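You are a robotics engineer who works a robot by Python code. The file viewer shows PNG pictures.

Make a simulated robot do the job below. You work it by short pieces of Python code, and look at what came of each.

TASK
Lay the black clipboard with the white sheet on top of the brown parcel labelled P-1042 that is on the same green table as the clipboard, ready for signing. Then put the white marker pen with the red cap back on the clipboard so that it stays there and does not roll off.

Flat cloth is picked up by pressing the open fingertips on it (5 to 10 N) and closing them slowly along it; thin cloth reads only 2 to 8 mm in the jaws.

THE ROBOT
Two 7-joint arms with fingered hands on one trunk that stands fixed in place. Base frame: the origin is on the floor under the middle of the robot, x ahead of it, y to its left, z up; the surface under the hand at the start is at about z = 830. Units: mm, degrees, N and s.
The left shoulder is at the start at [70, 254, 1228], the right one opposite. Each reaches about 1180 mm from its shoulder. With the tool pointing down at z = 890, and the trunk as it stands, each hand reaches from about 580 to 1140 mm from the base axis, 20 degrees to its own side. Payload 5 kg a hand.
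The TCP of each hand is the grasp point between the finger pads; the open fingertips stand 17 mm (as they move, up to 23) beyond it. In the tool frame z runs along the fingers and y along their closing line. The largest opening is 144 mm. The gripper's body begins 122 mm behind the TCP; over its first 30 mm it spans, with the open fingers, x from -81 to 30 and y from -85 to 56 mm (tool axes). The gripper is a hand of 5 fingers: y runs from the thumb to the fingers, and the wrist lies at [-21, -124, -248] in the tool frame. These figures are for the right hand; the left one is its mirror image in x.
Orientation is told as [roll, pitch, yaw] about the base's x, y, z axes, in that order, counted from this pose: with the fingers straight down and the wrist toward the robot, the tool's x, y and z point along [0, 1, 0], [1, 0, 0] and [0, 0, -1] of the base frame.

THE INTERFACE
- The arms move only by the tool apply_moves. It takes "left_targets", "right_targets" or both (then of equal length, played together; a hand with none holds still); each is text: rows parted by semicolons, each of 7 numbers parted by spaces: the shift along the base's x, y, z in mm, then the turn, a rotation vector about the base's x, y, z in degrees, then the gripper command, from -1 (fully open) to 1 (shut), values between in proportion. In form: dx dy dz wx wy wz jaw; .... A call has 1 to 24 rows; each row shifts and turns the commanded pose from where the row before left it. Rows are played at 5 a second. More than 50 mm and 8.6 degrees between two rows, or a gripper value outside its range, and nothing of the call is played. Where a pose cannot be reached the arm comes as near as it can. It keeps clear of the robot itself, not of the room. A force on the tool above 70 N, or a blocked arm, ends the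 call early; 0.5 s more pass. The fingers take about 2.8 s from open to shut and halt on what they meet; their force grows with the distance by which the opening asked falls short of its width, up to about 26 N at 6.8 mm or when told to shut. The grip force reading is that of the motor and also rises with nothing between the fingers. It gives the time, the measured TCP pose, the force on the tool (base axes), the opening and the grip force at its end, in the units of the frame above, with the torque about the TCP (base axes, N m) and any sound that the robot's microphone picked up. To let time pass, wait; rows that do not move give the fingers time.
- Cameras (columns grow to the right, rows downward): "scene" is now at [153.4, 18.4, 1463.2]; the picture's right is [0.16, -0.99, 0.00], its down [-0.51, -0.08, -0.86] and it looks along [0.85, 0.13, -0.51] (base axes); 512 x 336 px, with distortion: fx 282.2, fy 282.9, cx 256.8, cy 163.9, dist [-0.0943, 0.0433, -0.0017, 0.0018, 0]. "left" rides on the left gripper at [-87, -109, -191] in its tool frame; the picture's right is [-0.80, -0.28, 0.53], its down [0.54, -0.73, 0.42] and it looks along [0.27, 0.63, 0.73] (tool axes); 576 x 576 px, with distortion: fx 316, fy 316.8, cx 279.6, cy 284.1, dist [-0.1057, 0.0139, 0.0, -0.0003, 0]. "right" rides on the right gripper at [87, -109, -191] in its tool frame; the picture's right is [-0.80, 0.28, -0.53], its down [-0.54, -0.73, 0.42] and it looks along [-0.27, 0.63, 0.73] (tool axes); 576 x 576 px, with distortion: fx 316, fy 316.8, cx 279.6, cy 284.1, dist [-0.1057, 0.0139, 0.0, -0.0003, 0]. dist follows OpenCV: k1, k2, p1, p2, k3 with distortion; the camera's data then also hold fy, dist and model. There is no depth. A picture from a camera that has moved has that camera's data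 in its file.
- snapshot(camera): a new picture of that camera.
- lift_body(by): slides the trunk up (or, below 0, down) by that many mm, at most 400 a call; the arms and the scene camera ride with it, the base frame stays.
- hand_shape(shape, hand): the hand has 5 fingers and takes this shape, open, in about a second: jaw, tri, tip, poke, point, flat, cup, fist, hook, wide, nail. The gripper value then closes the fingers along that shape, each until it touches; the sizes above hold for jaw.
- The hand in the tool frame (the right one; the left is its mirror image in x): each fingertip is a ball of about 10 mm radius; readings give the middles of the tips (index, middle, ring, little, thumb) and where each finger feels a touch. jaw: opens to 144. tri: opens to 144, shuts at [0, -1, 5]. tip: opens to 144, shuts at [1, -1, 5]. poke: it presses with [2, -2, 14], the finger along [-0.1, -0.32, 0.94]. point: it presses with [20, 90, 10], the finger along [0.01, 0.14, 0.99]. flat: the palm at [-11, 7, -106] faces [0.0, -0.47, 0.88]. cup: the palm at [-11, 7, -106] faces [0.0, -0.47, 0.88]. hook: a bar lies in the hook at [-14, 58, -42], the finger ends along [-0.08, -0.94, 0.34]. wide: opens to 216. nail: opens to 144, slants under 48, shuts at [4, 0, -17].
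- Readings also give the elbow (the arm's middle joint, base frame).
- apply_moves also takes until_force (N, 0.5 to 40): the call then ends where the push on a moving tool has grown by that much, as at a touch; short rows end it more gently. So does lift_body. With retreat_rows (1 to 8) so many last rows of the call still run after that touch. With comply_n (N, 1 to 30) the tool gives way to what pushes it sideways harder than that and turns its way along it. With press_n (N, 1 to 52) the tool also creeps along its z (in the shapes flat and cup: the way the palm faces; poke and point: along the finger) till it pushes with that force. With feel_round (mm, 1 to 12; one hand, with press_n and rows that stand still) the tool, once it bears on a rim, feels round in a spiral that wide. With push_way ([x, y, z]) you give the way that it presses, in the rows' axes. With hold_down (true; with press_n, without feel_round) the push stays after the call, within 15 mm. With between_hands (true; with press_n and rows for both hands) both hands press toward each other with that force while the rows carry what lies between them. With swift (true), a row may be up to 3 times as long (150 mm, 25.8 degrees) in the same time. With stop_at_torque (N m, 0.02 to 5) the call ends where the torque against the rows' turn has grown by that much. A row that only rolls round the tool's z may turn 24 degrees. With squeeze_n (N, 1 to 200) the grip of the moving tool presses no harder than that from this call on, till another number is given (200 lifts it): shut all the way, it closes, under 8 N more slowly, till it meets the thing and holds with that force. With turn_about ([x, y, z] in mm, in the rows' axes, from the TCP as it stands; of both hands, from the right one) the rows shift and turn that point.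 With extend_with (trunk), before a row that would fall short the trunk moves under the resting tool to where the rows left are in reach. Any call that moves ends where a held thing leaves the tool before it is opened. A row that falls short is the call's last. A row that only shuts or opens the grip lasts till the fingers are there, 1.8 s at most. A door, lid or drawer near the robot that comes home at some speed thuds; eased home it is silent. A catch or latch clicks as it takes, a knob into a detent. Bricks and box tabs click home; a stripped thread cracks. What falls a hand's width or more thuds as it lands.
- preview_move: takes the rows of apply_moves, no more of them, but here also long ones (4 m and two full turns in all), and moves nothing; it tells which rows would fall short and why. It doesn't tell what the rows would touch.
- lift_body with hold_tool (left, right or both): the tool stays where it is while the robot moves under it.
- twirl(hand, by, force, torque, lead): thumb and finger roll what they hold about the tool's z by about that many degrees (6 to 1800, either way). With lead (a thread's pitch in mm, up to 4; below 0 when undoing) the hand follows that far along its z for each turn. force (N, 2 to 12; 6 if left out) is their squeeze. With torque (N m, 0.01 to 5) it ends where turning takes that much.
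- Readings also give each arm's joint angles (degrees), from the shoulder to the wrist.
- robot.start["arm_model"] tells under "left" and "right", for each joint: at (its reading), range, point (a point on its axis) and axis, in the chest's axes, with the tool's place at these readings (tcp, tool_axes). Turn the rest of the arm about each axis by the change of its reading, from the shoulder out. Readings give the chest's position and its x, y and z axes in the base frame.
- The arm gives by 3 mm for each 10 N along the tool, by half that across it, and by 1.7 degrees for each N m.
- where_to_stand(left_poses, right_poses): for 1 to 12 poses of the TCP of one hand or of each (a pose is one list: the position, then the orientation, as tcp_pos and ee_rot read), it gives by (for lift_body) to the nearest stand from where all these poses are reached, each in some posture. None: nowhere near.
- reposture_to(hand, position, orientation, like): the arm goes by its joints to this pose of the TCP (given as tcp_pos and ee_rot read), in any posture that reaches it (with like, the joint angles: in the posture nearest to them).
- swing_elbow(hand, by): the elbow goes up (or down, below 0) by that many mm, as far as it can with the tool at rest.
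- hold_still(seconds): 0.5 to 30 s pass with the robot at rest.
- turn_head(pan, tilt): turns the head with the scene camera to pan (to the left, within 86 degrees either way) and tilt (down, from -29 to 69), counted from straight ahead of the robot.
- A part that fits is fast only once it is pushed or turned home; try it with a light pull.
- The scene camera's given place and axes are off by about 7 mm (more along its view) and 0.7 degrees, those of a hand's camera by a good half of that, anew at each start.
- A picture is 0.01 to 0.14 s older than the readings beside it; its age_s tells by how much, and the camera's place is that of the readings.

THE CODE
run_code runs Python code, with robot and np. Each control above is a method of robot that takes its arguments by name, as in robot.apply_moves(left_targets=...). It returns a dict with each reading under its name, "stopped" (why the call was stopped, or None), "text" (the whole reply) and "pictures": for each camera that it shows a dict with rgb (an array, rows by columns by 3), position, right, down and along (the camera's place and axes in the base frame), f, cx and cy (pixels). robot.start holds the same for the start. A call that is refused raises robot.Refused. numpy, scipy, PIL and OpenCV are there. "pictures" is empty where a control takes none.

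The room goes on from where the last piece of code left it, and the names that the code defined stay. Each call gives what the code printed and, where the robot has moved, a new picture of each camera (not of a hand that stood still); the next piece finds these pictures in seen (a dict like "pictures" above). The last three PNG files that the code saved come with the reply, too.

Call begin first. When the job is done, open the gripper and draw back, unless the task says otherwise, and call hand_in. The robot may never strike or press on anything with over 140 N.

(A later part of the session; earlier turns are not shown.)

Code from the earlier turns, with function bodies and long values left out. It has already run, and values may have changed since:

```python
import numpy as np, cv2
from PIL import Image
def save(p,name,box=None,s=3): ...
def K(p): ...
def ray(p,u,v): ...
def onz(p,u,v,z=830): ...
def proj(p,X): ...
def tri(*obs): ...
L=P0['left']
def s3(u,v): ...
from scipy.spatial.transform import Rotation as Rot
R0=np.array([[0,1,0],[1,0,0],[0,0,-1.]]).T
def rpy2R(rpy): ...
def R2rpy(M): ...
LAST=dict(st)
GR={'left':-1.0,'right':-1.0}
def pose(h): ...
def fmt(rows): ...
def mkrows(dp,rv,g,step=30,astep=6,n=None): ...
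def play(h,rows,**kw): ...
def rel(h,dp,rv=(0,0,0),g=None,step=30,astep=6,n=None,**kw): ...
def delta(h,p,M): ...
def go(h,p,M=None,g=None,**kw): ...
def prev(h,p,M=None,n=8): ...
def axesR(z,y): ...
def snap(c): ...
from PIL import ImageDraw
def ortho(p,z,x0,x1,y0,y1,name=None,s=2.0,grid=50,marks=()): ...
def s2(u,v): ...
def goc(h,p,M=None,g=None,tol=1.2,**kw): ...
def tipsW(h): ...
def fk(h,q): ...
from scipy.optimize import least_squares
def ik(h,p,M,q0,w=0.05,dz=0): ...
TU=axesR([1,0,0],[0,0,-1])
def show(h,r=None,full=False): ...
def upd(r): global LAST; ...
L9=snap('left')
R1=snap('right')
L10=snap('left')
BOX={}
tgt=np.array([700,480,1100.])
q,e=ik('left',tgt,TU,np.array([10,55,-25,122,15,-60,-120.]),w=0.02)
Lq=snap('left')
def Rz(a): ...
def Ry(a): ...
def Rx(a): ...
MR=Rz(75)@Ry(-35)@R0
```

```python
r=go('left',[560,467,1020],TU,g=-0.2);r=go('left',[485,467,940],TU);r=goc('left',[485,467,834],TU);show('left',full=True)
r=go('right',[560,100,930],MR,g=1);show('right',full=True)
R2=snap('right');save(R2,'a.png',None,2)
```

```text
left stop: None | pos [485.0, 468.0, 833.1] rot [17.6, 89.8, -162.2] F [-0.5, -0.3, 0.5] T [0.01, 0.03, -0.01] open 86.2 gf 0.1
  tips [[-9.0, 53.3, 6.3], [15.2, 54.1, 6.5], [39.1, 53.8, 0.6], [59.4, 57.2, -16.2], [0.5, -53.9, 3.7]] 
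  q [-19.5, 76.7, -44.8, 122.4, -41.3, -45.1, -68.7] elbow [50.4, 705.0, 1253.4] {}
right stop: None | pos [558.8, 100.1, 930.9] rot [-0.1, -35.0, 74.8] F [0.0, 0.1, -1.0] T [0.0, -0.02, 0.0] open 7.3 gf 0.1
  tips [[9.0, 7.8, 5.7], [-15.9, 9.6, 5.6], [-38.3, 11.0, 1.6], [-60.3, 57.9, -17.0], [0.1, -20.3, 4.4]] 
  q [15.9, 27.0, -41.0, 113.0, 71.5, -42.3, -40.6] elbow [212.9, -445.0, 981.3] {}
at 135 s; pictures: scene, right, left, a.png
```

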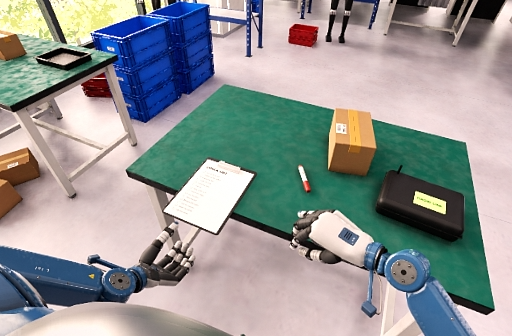

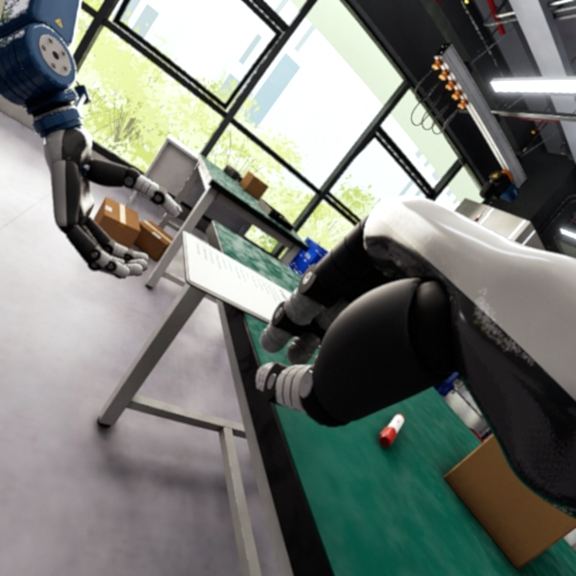

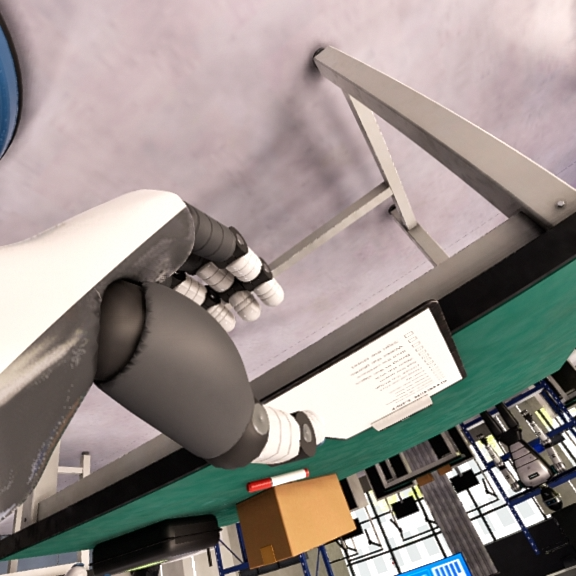

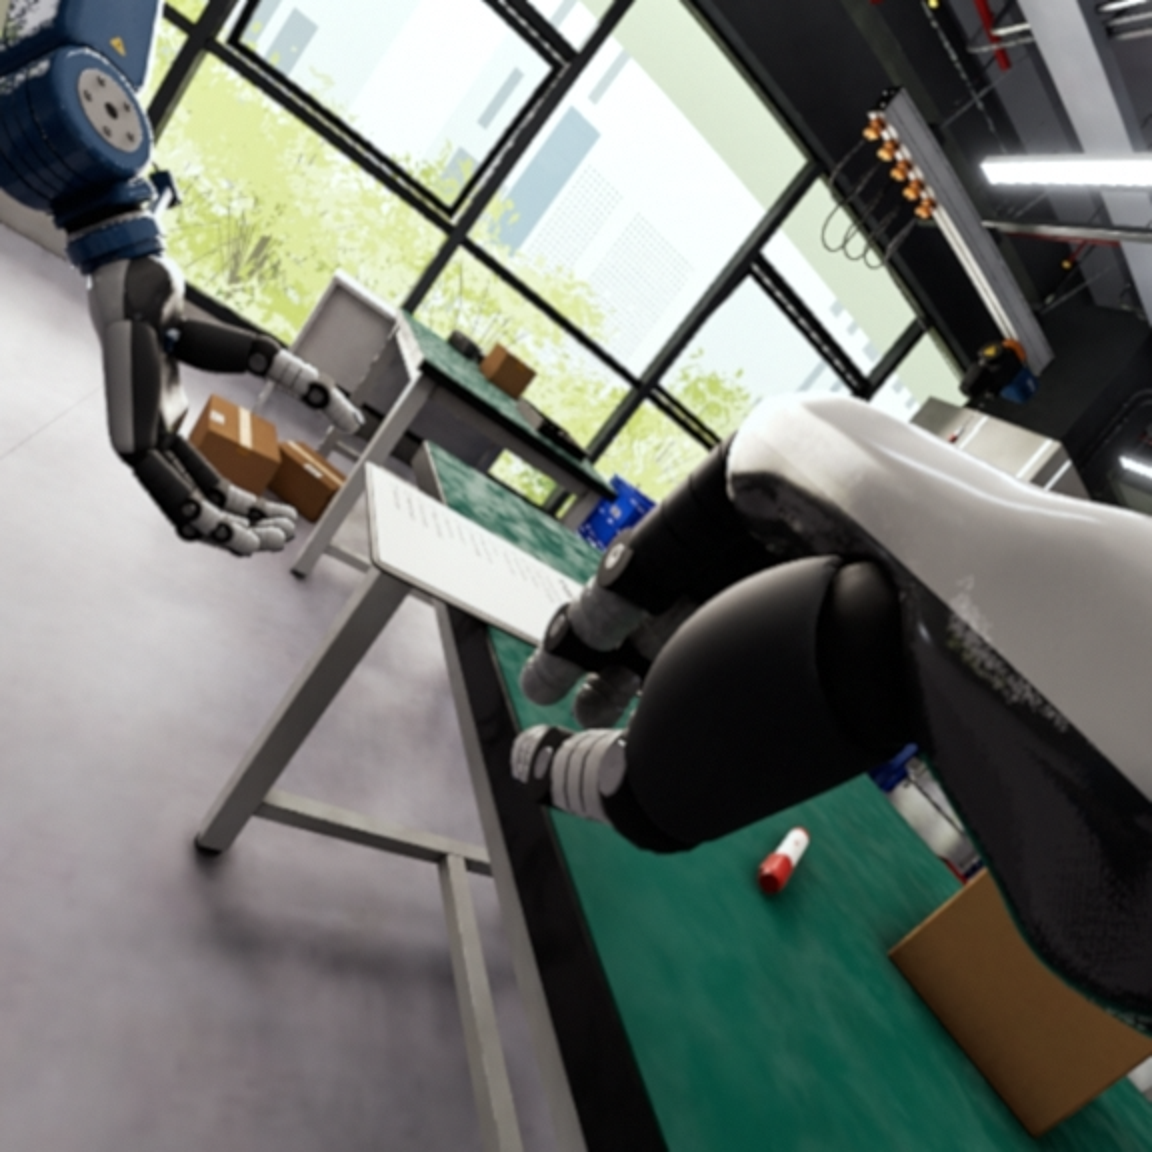

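```python
def look(p,X,name=None,fov=30,size=(1000,750),marks=()):
    o=p['position'];a=np.array(X,float)-o;a/=np.linalg.norm(a);rr=np.cross(a,[0,0,1]);rr/=np.linalg.norm(rr);dd=np.cross(a,rr)
    F=size[0]/2/np.tan(np.radians(fov/2));U,V=np.meshgrid(np.arange(size[0])-size[0]/2,np.arange(size[1])-size[1]/2)
    P=a+U[...,None]/F*rr+V[...,None]/F*dd
    d=P@p['along'];x=(P@p['right'])/d;y=(P@p['down'])/d
    k1,k2,p1,p2,k3=p['dist'];r2=x*x+y*y;f=1+k1*r2+k2*r2**2
    u=(x*f+2*p1*x*y+p2*(r2+2*x*x))*p['f']+p['cx'];v=(y*f+p1*(r2+2*y*y)+2*p2*x*y)*p['fy']+p['cy']
    u[(d<=0)|(r2>3)]=-10
    I=Image.fromarray(cv2.remap(p['rgb'],u.astype('f4'),v.astype('f4'),cv2.INTER_CUBIC));D=ImageDraw.Draw(I)
    for m in marks:
        w=np.array(m)-o;cx=size[0]/2+F*(w@rr)/(w@a);cy=size[1]/2+F*(w@dd)/(w@a);D.ellipse([cx-3,cy-3,cx+3,cy+3],fill=(255,0,0))
    if name:I.save(name)
    return I
r=go('left',[590,468.5,833.5],TU,step=15,until_force=3);show('left')
r=goc('left',[618,468.5,833.5],TU,step=5,until_force=3);show('left',full=True)
r=play('left',[[0,0,0,0,0,0,g] for g in [0.1,0.4,0.6,0.7]]);show('left',full=True);print(tipsW('left'))
look(snap('right'),[600,467,840],'a.png',fov=45)
```

```text
left stop: None | pos [590.1, 468.7, 832.0] rot [-42.0, 90.0, 137.8] F [0.1, -0.9, -1.2] T [0.01, 0.02, -0.01] open 86.2 gf 0.1
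left stop: None | pos [617.7, 469.1, 832.4] rot [45.2, 89.7, -134.8] F [0.8, 0.2, 0.2] T [0.0, 0.0, 0.02] open 86.2 gf 0.0
  tips [[-9.0, 53.3, 6.3], [15.2, 54.1, 6.5], [39.1, 53.8, 0.6], [59.4, 57.2, -16.2], [0.5, -53.9, 3.7]] 
  q [-1.6, 69.5, -46.2, 113.7, -20.4, -37.3, -87.9] elbow [89.7, 683.2, 1195.5] {}
left stop: None | pos [617.6, 469.2, 832.5] rot [40.3, 89.8, -139.6] F [1.3, 0.5, 1.1] T [0.04, 0.01, 0.0] open 23.1 gf 0.0
  tips [[-8.3, 21.1, 4.5], [16.3, 20.6, 4.3], [38.7, 21.6, 0.2], [60.7, 23.6, -16.8], [0.1, -23.3, 4.0]] 
  q [-1.6, 69.5, -46.2, 113.7, -20.4, -37.3, -87.9] elbow [89.7, 683.2, 1195.5] {'left_mean force': [-0.09, 0.02, 0.0]}
[[622.  477.5 811.4]
 [621.9 452.9 811.9]
 [617.8 430.5 811. ]
 [600.8 408.4 809.1]
 [621.7 469.2 855.8]]
at 147 s; pictures: scene, right, left, a.png
```

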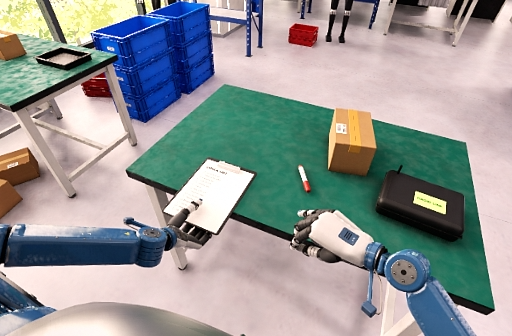

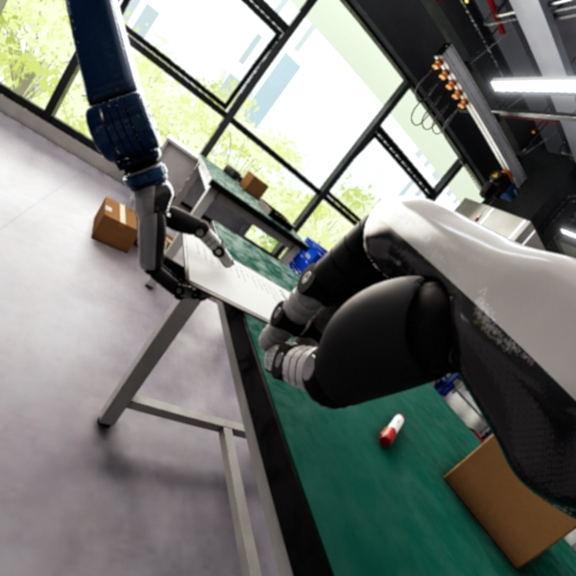

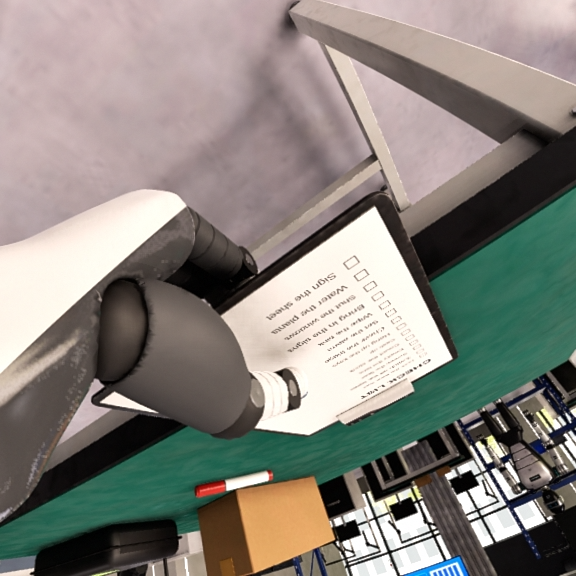

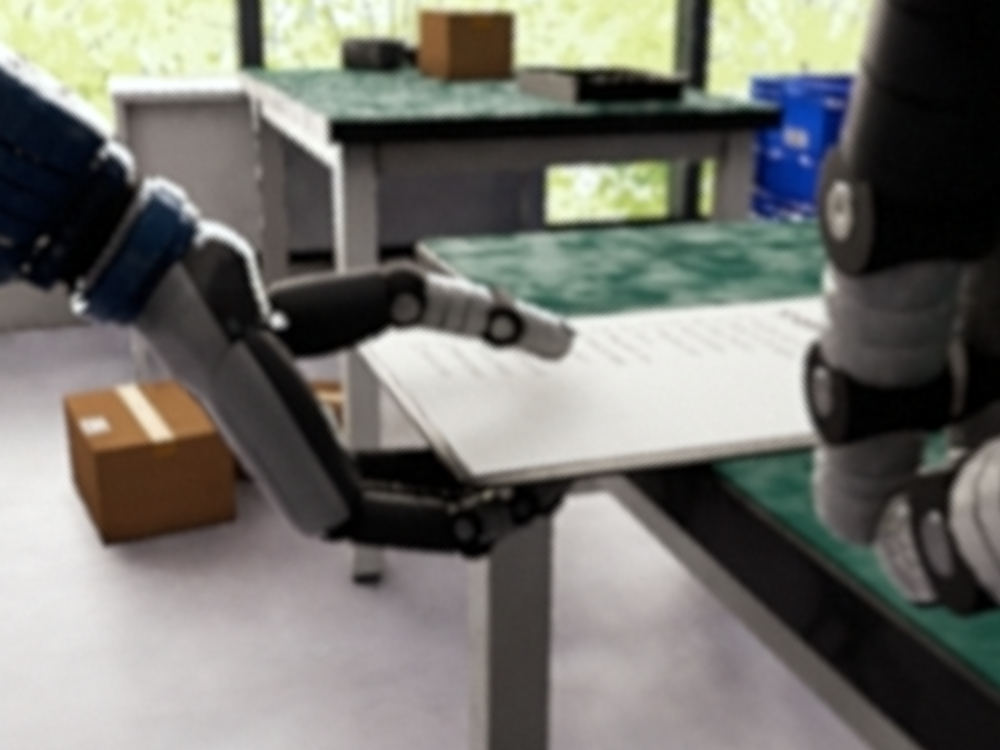

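```python
r=play('left',[[0,0,0,0,0,0,g] for g in [0.8,0.9,1,1,1,1,1]],squeeze_n=200);show('left',full=True);print(tipsW('left'))
LG0=snap('left');PG0=pose('left')
look(snap('right'),[640,467,840],'a.png',fov=50)
r=rel('left',[0,0,15],step=3);r=rel('left',[0,0,0],n=4);show('left',full=True)
LG1=snap('left')
look(snap('right'),[640,467,840],'b.png',fov=50)
```

```text
left stop: None | pos [617.8, 469.1, 832.7] rot [-27.0, 89.9, 153.1] F [0.8, -0.7, 1.4] T [0.15, 0.0, 0.04] open 6.8 gf 25.8
  tips [[-7.0, 10.0, 4.5], [15.7, 10.3, 3.4], [38.4, 11.4, 1.1], [61.8, 12.8, -17.5], [-1.1, -9.1, 1.4]] 
  q [-1.5, 69.5, -46.3, 113.8, -20.3, -37.6, -88.2] elbow [90.7, 684.4, 1197.9] {'left_mean force': [0.23, -0.23, 0.39], 'left_touch': [[-7.9, 4.7, 4.3], [14.4, 2.9, 3.7], [38.8, 3.9, 1.3], None, [-1.2, -0.5, 2.0]]}
[[622.3 476.1 822.7]
 [621.2 453.4 822.4]
 [618.9 430.7 821.3]
 [600.4 407.3 819.9]
 [619.2 470.2 841.8]]
left stop: None | pos [617.9, 471.1, 847.8] rot [3.8, 89.7, -176.4] F [-1.0, 0.0, -2.7] T [0.09, 0.08, 0.02] open 6.2 gf 26.2
  tips [[-7.9, 10.6, 5.7], [15.7, 10.3, 3.4], [38.7, 10.7, 0.4], [61.8, 12.8, -17.5], [-1.3, -8.1, 2.3]] 
  q [-1.1, 71.1, -46.2, 115.6, -18.7, -38.3, -88.5] elbow [89.5, 688.0, 1208.2] {'left_mean force': [-0.36, 0.03, -1.86], 'left_touch': [[-7.8, 4.2, 5.7], [15.0, 4.0, 5.6], [38.9, 2.5, 1.0], None, [-1.1, 0.0, 2.0]]}
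at 152 s; pictures: scene, left, a.png, b.png
```

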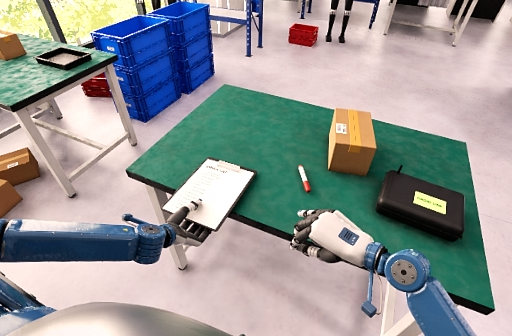

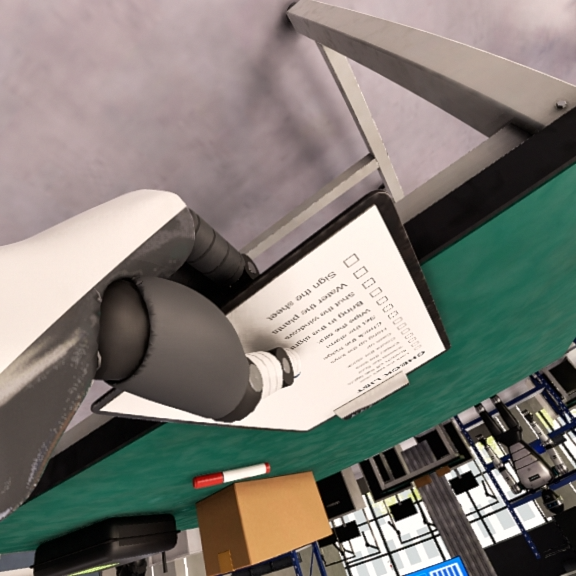

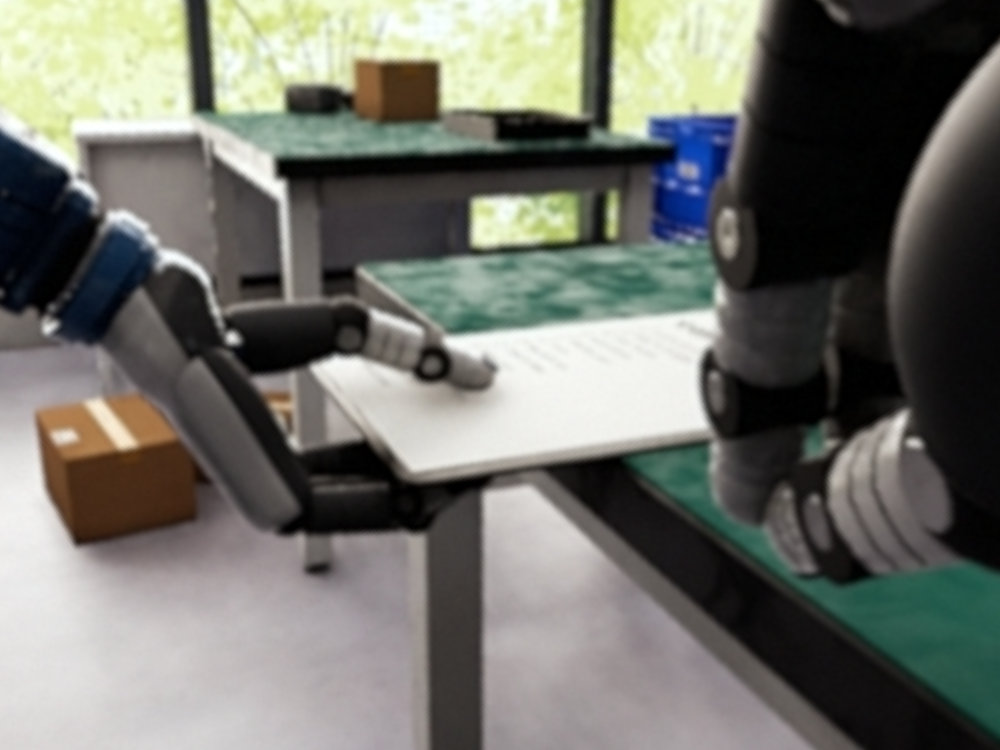

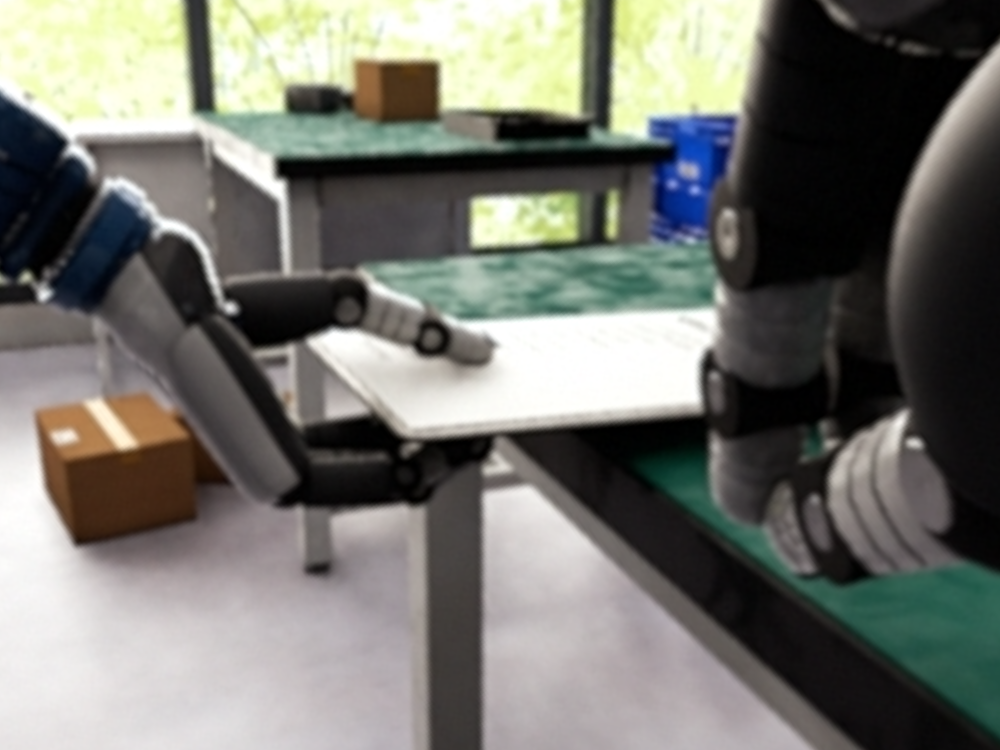

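```python
r=rel('left',[0,0,20],step=4);r=rel('left',[0,0,0],n=5);show('left',full=True)
look(snap('right'),[660,467,860],'a.png',fov=55)
r=rel('left',[0,0,10],[0,-6,0],step=2,astep=1);r=rel('left',[0,0,0],n=5);show('left',full=True)
LG2=snap('left')
look(snap('right'),[660,467,860],'b.png',fov=55);save(LG2,'c.png',(60,150,500,500),2.5)
```

```text
left stop: None | pos [617.2, 469.5, 868.5] rot [81.0, 89.8, -99.0] F [-0.2, 0.0, -1.7] T [0.07, 0.08, 0.04] open 6.2 gf 26.3
  tips [[-7.9, 10.6, 5.7], [15.7, 10.3, 3.4], [39.3, 9.9, 0.0], [61.8, 12.8, -17.5], [-1.3, -8.1, 2.3]] 
  q [-0.9, 73.0, -45.8, 117.8, -17.4, -39.1, -88.3] elbow [93.7, 697.1, 1222.4] {'left_mean force': [-0.45, 0.07, -1.91], 'left_touch': [[-8.2, 3.7, 4.7], [15.1, 3.2, 5.0], [38.1, 1.4, 1.7], None, [-1.3, 0.1, 2.1]]}
left stop: None | pos [617.1, 469.6, 879.1] rot [177.9, 83.8, -1.8] F [0.6, 0.0, -2.7] T [0.02, 0.16, 0.0] open 6.6 gf 25.9
  tips [[-9.3, 10.6, 3.9], [15.7, 10.3, 3.4], [39.8, 9.8, 0.4], [61.8, 12.8, -17.5], [-0.7, -9.7, 2.6]] 
  q [-5.4, 71.4, -42.5, 117.0, -29.7, -39.1, -80.3] elbow [78.0, 694.4, 1212.5] {'left_mean force': [-0.1, 0.0, -1.87], 'left_touch': [[-9.6, 3.8, 5.5], [14.9, 3.3, 7.0], [39.2, 1.2, 2.8], None, [-0.9, -2.1, -0.7]]}
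at 158 s; pictures: scene, left, a.png, b.png, c.png
```

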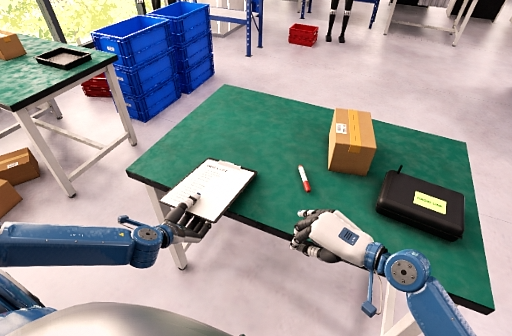

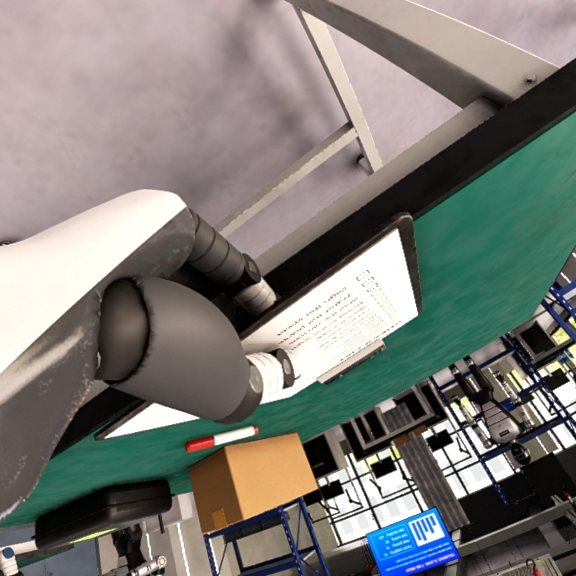

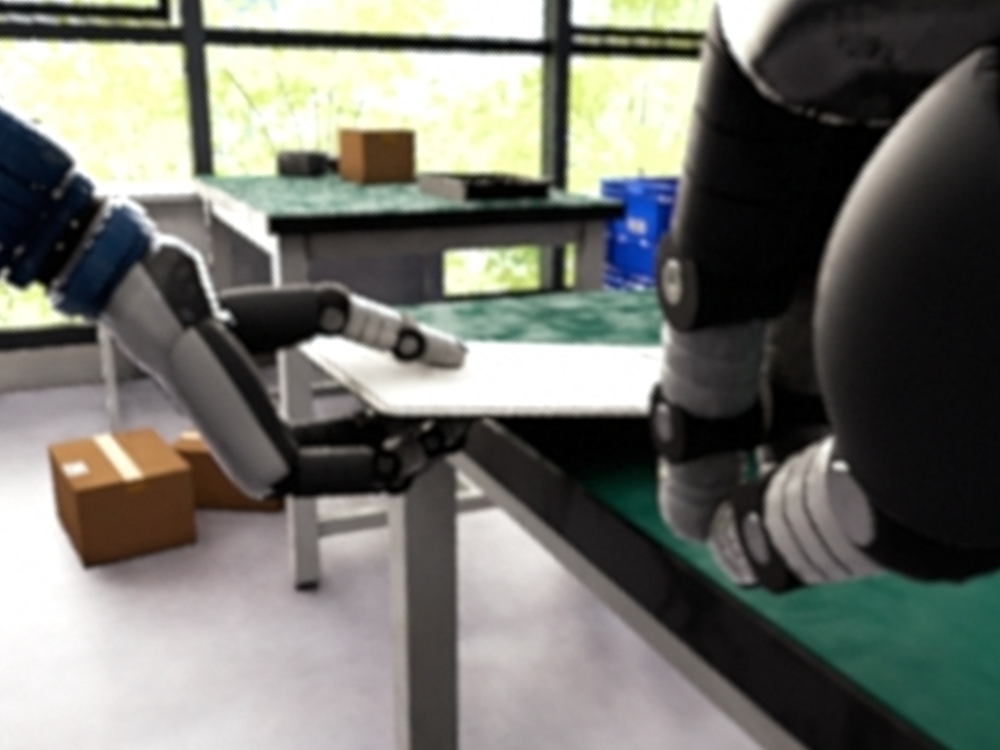

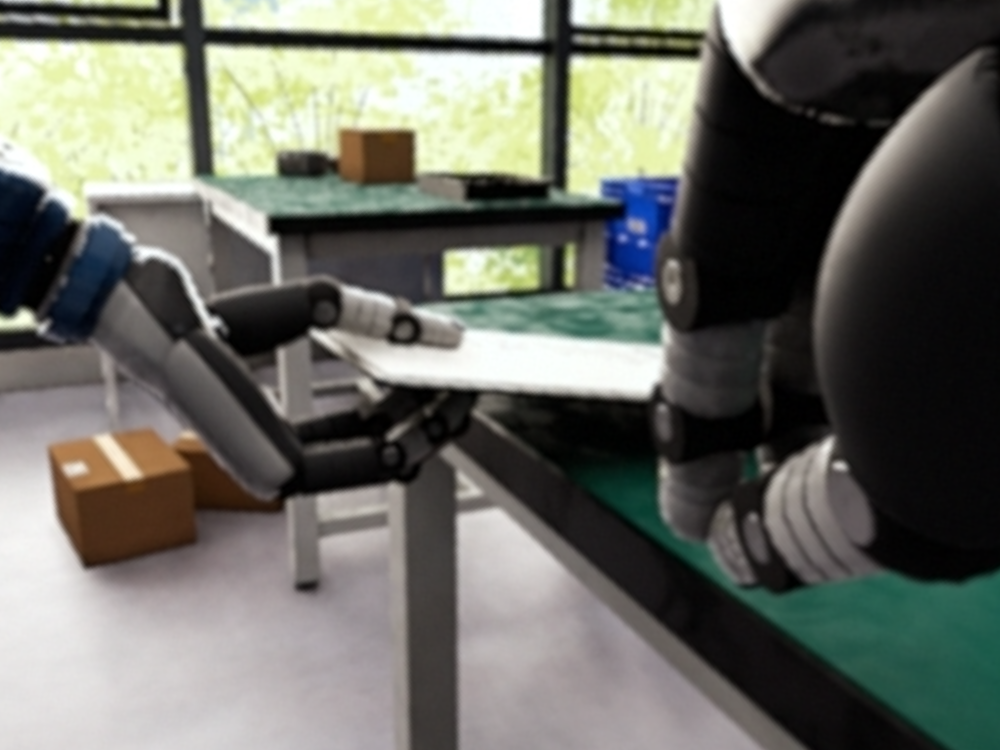

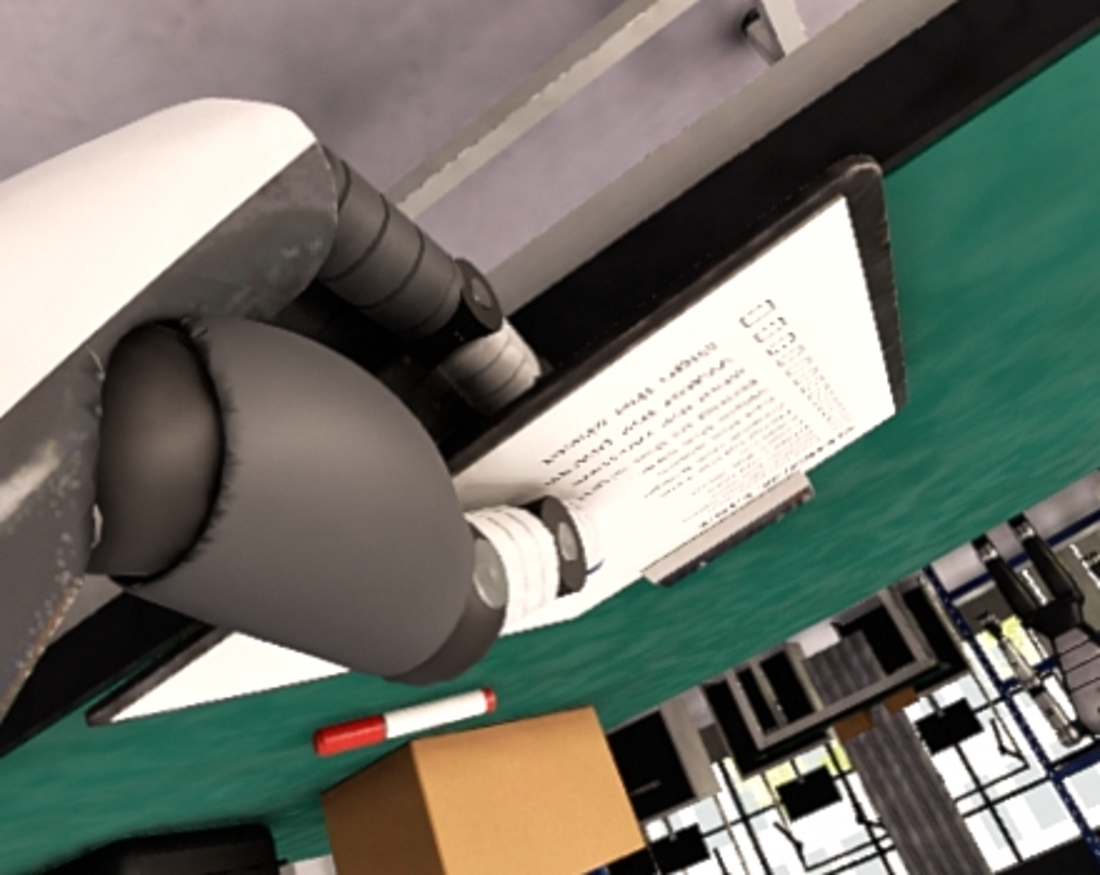

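```python
for k in range(2):
    r=rel('left',[0,0,4],[0,-6,0],astep=1);r=rel('left',[0,0,0],n=5);show('left',full=True)
    look(snap('right'),[660,467,860],'ab'[k]+'.png',fov=55)
LG3=snap('left');save(LG3,'c.png',(60,150,500,500),2.5)
```

```text
left stop: None | pos [617.9, 469.4, 883.9] rot [179.8, 78.0, -0.4] F [0.3, 0.3, -2.6] T [0.01, 0.22, 0.0] open 6.5 gf 26.1
  tips [[-9.3, 10.6, 3.9], [15.7, 10.3, 3.4], [39.8, 9.8, 0.4], [61.8, 12.8, -17.5], [-0.7, -9.7, 2.6]] 
  q [-9.1, 68.5, -39.7, 114.8, -42.2, -39.0, -73.1] elbow [66.3, 680.8, 1189.7] {'left_mean force': [-0.04, 0.22, -2.32], 'left_touch': [[-8.4, 3.4, 6.2], [14.8, 3.2, 6.5], [38.2, 1.0, 2.7], None, [-1.5, -2.2, -0.6]]}
left stop: None | pos [617.2, 469.4, 887.6] rot [-179.5, 72.1, 0.3] F [-0.3, -0.3, -3.0] T [-0.03, 0.23, 0.01] open 6.5 gf 26.6
  tips [[-9.3, 10.6, 3.9], [15.7, 10.3, 3.4], [39.8, 9.8, 0.4], [61.8, 12.8, -17.5], [-0.7, -9.7, 2.6]] 
  q [-11.8, 65.5, -37.4, 112.3, -53.8, -39.2, -66.2] elbow [52.4, 671.0, 1167.0] {'left_mean force': [0.1, -0.21, -2.36], 'left_touch': [[-8.4, 3.8, 6.6], [15.5, 3.5, 7.4], [39.5, 1.2, 2.9], None, [-1.3, -3.0, 0.7]]}
at 164 s; pictures: scene, left, a.png, b.png, c.png
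```

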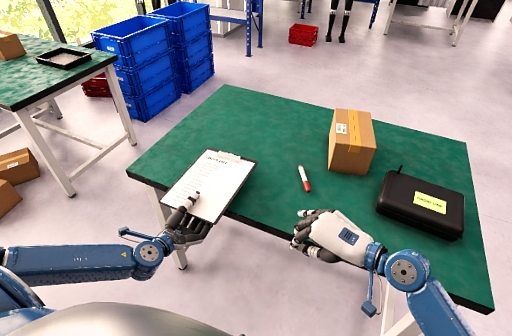

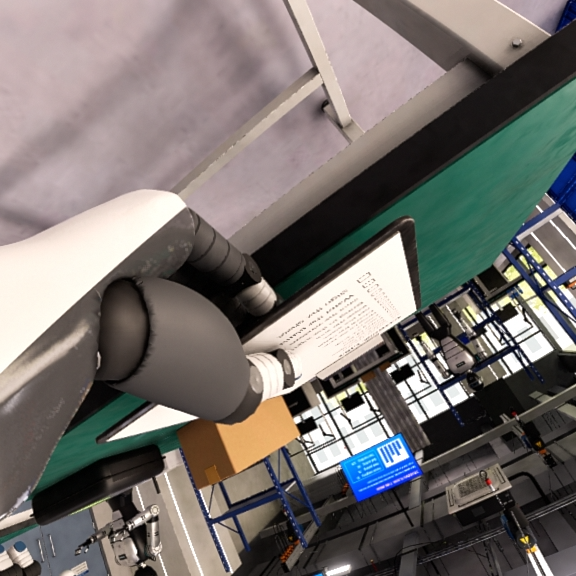

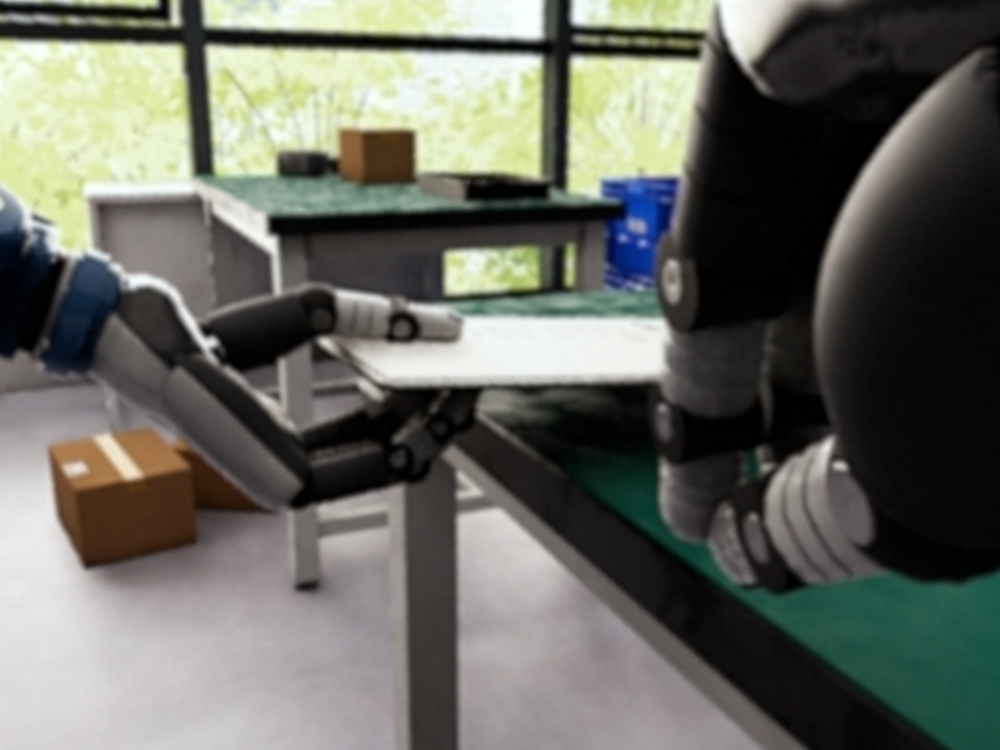

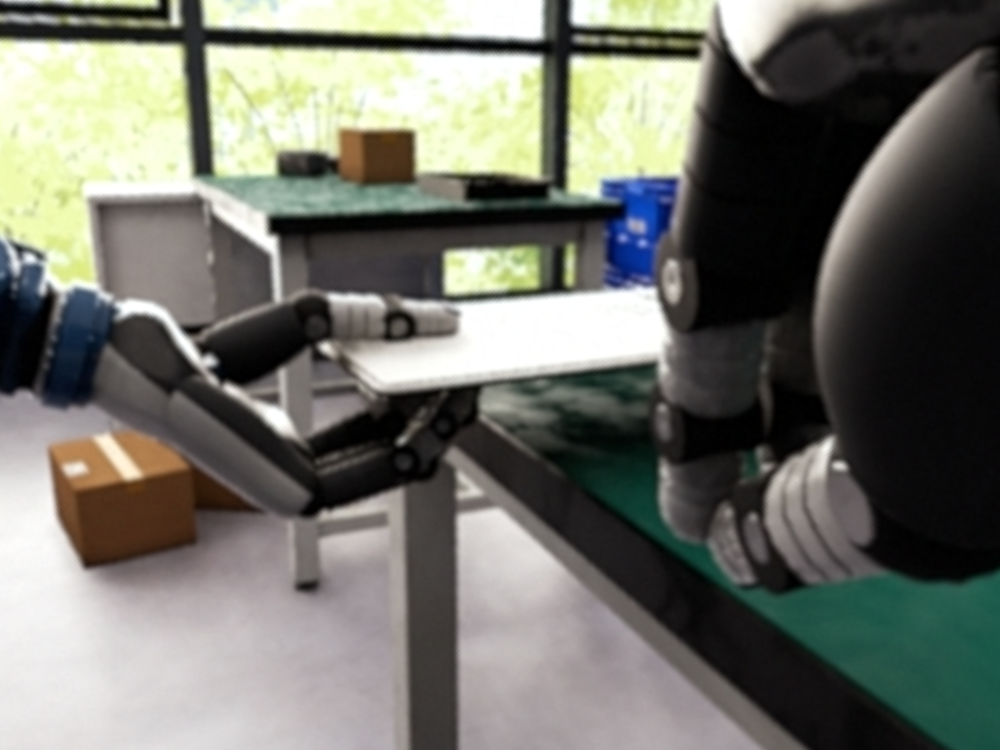

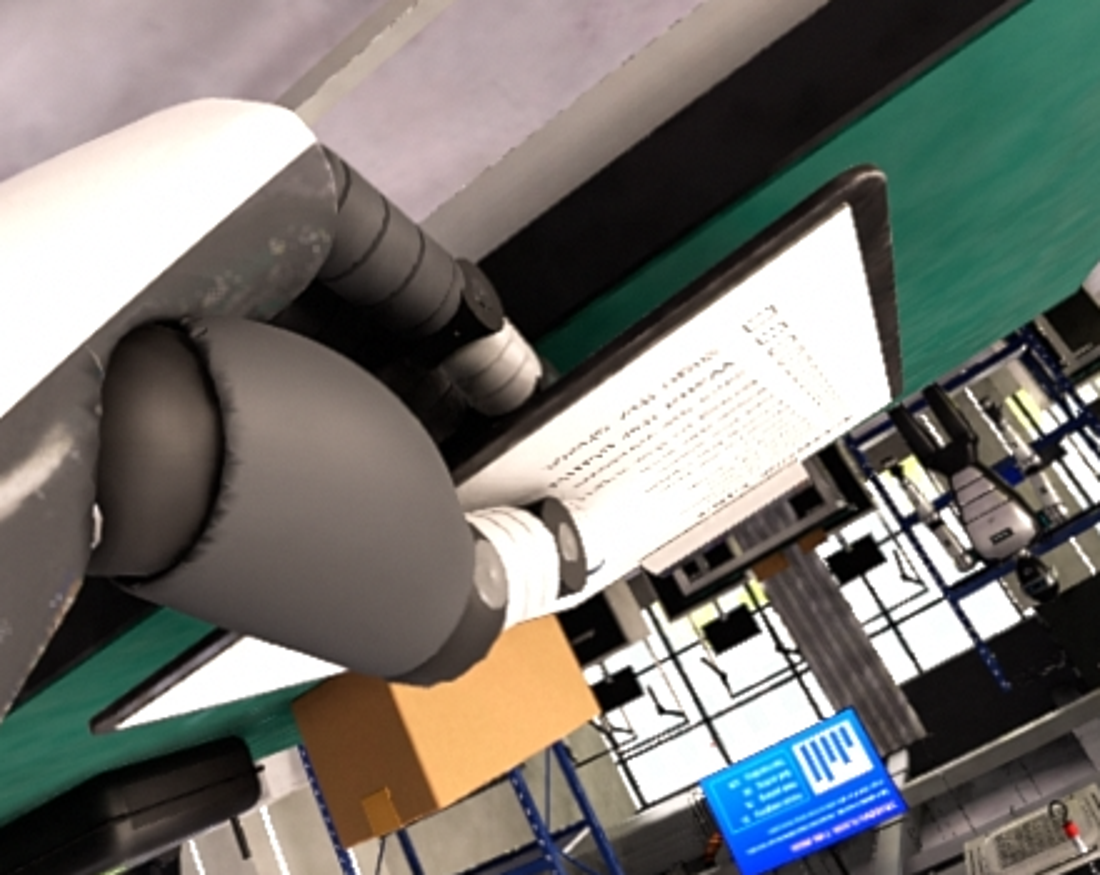

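```python
def fitboard(obs,x0):
    # obs: list of (pic,(bx,by),(u,v)); board frame: origin sheet bottom centre, x toward clip, y left
    def f(x):
        M=Rot.from_euler('xyz',x[3:],degrees=True).as_matrix()
        return np.concatenate([proj(p,x[:3]+M@np.r_[b,0])[0]-uv for p,b,uv in obs])
    s=least_squares(f,np.array(x0,float));return s.x,s.fun
def cz(u,v,box=(60,150),s=2.5): return np.array([(u+.5)/s-.5+box[0],(v+.5)/s-.5+box[1]])
x,e=fitboard([(LG3,(0,106),cz(848,204)),(LG3,(298,106),cz(891,399)),(LG3,(0,-106),cz(112,724))],[540,467,890,0,0,0]);print(x,e)
print('case',tri((L9,*s2(1038,432)),(L10,*s2(1003,370)),(R1,*s2(533,548))),'antenna top',tri((L9,*s2(1123,352)),(L10,*s2(1064,268)),(L,*s2(1074,0)))[0],tri((L9,*s2(1123,352)),(L10,*s2(1064,268)),(R1,*s2(535,548))))
ortho(R1,905,700,1150,-450,50,'b.png')
r=go('right',[600,-150,1100],Rz(60)@Ry(-20)@R0);show('right')
r=go('right',[720,-330,1150],Rz(50)@Ry(-15)@R0);show('right',full=True)
r=upd(robot.hold_still(seconds=1));show('left',full=True)
S4=snap('scene');save(S4,'a.png',(120,110,320,270),5)
```

```text
[541.9 470.4 889.1  -2.4  -0.2  -0.7] [-0. -0. -0.  0.  0. -0.]
case (array([1048.6, -111.3,  875.1]), [7.6, 9.4, 16.9]) antenna top [1016.8 -145.3  935.3] (array([1013. , -141.7,  945.9]), [1.2, 1.9, 1.1])
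right stop: None | pos [598.7, -149.1, 1096.6] rot [0.1, -20.0, 60.1] F [-0.8, 1.0, -0.2] T [0.03, 0.0, -0.02] open 0.0 gf 25.3
right stop: None | pos [720.4, -331.4, 1152.2] rot [0.1, -15.4, 50.1] F [0.1, 0.9, 1.3] T [-0.01, -0.01, -0.05] open 0.0 gf 25.9
  tips [[9.6, 7.4, 6.3], [-15.6, 3.2, 3.3], [-37.5, 5.8, 0.6], [-60.5, 60.6, -17.0], [0.5, -3.9, 3.7]] 
  q [33.8, 55.8, -17.1, 107.1, 86.8, -68.1, -22.4] elbow [245.5, -635.3, 1177.3] {}
left stop: None | pos [617.4, 469.2, 888.0] rot [179.7, 72.1, -0.4] F [-0.5, -0.5, -2.4] T [0.01, 0.22, -0.02] open 6.3 gf 25.5
  tips [[-9.3, 10.6, 3.9], [15.4, 10.5, 3.4], [39.3, 8.6, 0.9], [61.8, 12.8, -17.5], [-0.7, -9.7, 2.6]] 
  q [-12.0, 65.6, -37.2, 112.3, -54.3, -39.1, -65.5] elbow [52.2, 670.6, 1170.5] {'left_mean force': [-0.06, -0.03, -2.56], 'left_touch': [[-8.4, 4.7, 5.5], [15.0, 3.4, 6.0], [39.9, 0.6, 2.9], None, [-0.9, -2.0, 0.0]]}
at 170 s; pictures: scene, right, b.png, a.png
```

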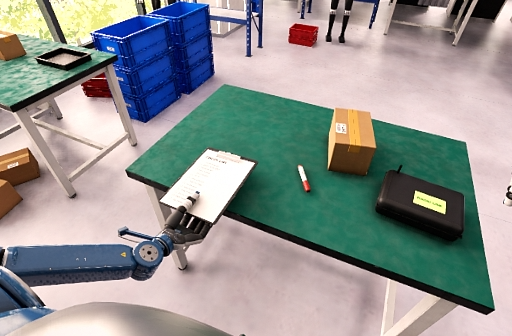

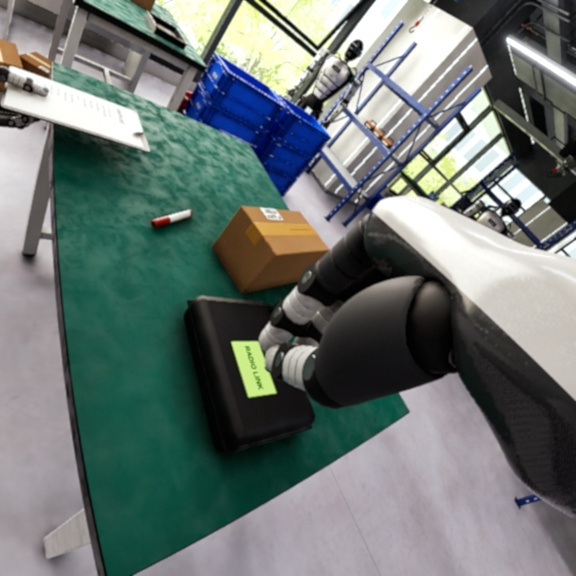

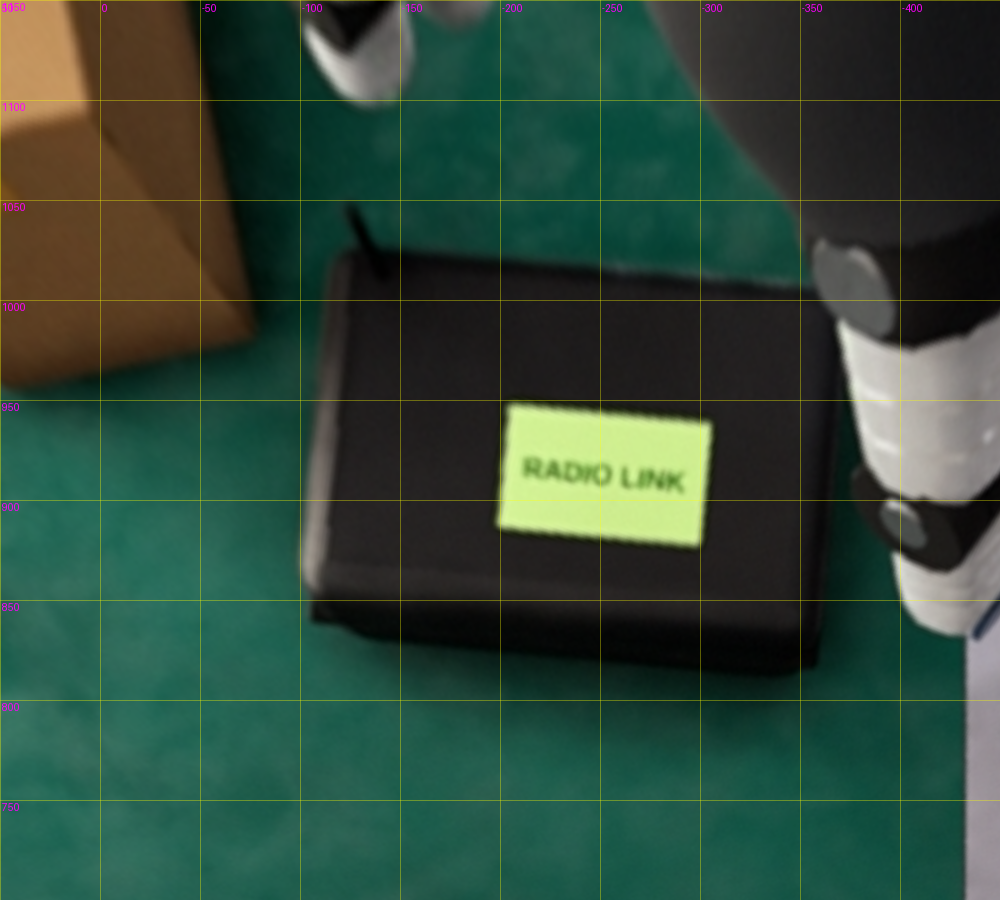

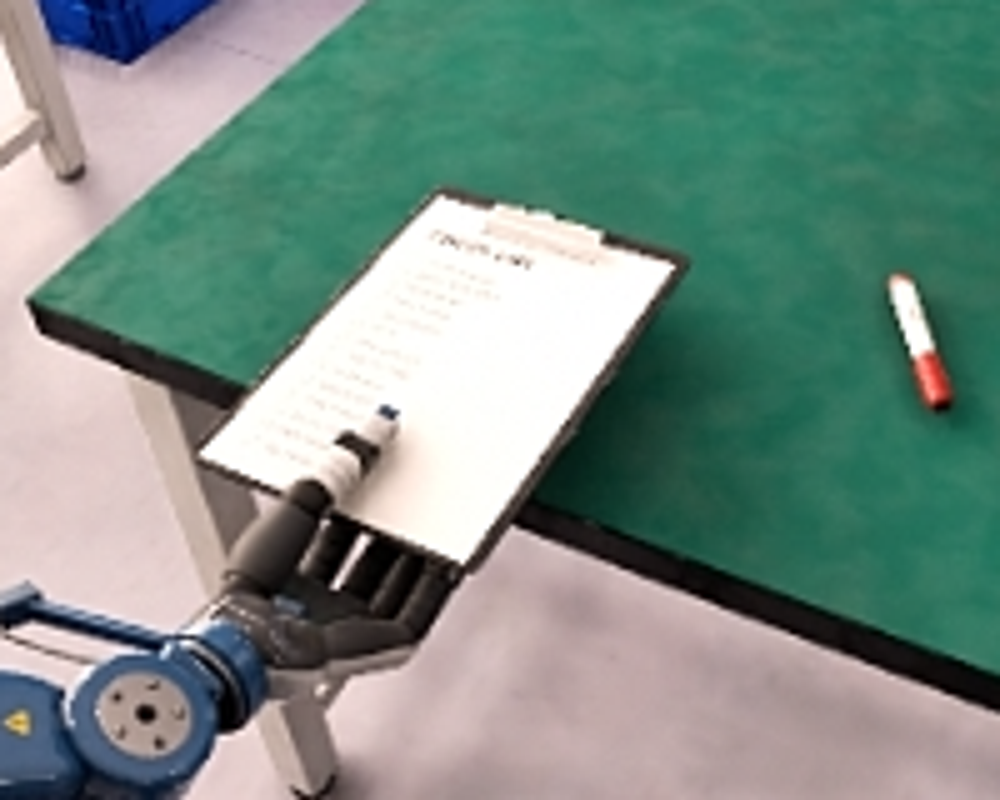

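```python
def smooth(h,p,M,vmax=15,amax=2.5,**kw):
    dp,rv=delta(h,p,M)
    n=int(np.clip(np.ceil(1.5*max(np.linalg.norm(dp)/vmax,np.linalg.norm(rv)/amax)),3,24))
    t=np.linspace(0,1,n+1);w=np.diff(3*t**2-2*t**3)
    return play(h,[list(dp*k)+list(rv*k)+[GR[h]] for k in w],**kw)
u=np.array([np.cos(np.radians(13.1)),np.sin(np.radians(13.1)),0]);v=np.array([-u[1],u[0],0])
NE=np.array([1013,33.5,976.])
Mh=pose('left')[1]
Mplace=Rz(13.8)@Rx(2.4)@Mh
Pplace=NE-30*u-1*v
print(Pplace)
dp,rv=delta('left',Pplace+[0,0,55],Mplace)
rows=mkrows([0,0,142],[0,0,0],1,n=3)+mkrows(dp-[0,0,142],rv,1,n=16)+mkrows([0,0,-55],[0,0,0],1,n=2)
print(robot.preview_move(left_targets=fmt(rows))['text'])
r=smooth('left',[640,460,1030],Rx(2.4)@Mh);show('left',full=True)
r=smooth('left',[800,250,1030],Rz(7)@Rx(2.4)@Mh);show('left',full=True)
st=upd(robot.turn_head(pan=10,tilt=40))
```

```text
[984.   25.7 976. ]
every row is in reach
left fingertips at the last pose, as now bent (base frame): [[989.0, 37.0, 967.0], [995.0, 13.0, 966.0], [997.0, -10.0, 966.0], [987.0, -35.0, 957.0], [984.0, 27.0, 986.0]]
left stop: None | pos [640.5, 459.7, 1028.9] rot [-172.9, 71.9, 6.8] F [-0.5, -1.1, -2.1] T [0.0, 0.27, 0.0] open 6.2 gf 26.2
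  tips [[-9.3, 10.6, 3.9], [15.4, 10.5, 3.4], [39.3, 8.6, 0.9], [61.8, 12.8, -17.5], [-0.7, -9.7, 2.6]] 
  q [-7.4, 78.3, -34.7, 127.1, -34.1, -45.6, -77.1] elbow [85.0, 707.1, 1267.5] {'left_touch': [[-10.2, 4.3, 5.0], [15.9, 3.3, 6.1], [38.6, 2.0, 3.1], None, [-1.5, -3.0, -0.3]]}
left stop: None | pos [798.3, 250.5, 1030.7] rot [-171.4, 71.8, 15.2] F [0.1, 0.1, -2.0] T [-0.02, 0.25, -0.02] open 6.2 gf 25.6
  tips [[-7.6, 11.4, 4.6], [14.9, 10.4, 5.2], [38.8, 8.5, 0.4], [61.8, 12.8, -17.5], [-0.7, -9.7, 2.6]] 
  q [22.9, 38.1, -48.0, 113.5, -22.3, -65.0, -111.6] elbow [242.3, 520.6, 1036.4] {'left_touch': [[-9.1, 4.7, 6.2], [15.0, 4.4, 7.0], [38.7, 0.9, 3.7], None, [-0.2, -1.8, 0.2]]}
at 181 s; pictures: scene, left
```

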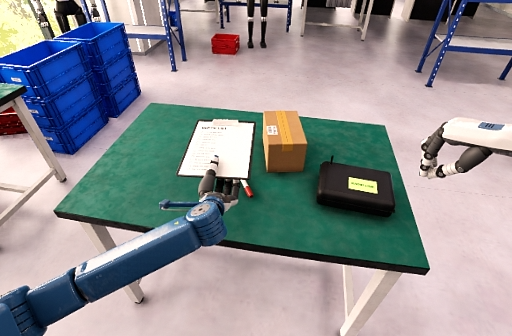

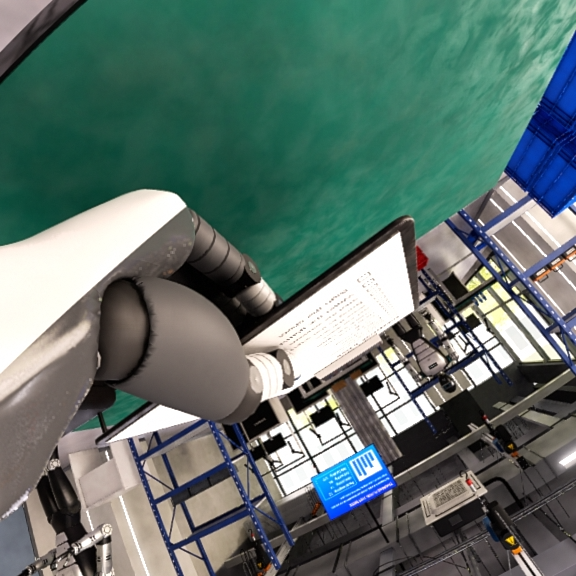

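```python
S5=snap('scene');ortho(S5,976,900,1350,-150,300,'c.png')
CAMT={'right':np.array([87,-109,-191.]),'left':np.array([-87,-109,-191.])}
def camaxes(h):
    p=snap(h);M=pose(h)[1];return M.T@np.stack([p['right'],p['down'],p['along']],1)
CA={'right':camaxes('right'),'left':camaxes('left')}
def campose(h,c,X,uv,Mref):
    d=CA[h]@np.array([(uv[0]-280)/316,(uv[1]-284)/316,1]);d/=np.linalg.norm(d)
    w=np.array(X,float)-c;w/=np.linalg.norm(w)
    a=Mref@d;ax=np.cross(a,w);M=Rot.from_rotvec(ax/np.linalg.norm(ax)*np.arccos(a@w)).as_matrix()@Mref
    return np.array(c)-M@CAMT[h],M
pR,MR=campose('right',np.array([850,-400,1080.]),[1020,30,970],(200,200),Rz(50)@Ry(-40)@R0);print(pR,R2rpy(MR))
prev('right',pR,MR)
```

```text
[1010.9 -264.2  972.3] [  1.9 -31.7  62.6]
right hand would fall short: row 8 (row 8: the arm is stretched; short by 21.0 mm and 1.0 degrees; the last pose is in reach with the trunk moved by -100.0 mm; with extend_with the robot looks for a place from which the rows are in reach)
right fingertips at the last pose, as now bent (base frame): [[1006.0, -249.0, 973.0], [1027.0, -265.0, 972.0], [1048.0, -274.0, 976.0], [1086.0, -252.0, 1019.0], [1010.0, -264.0, 969.0]]
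at 181 s; pictures: scene, c.png
```

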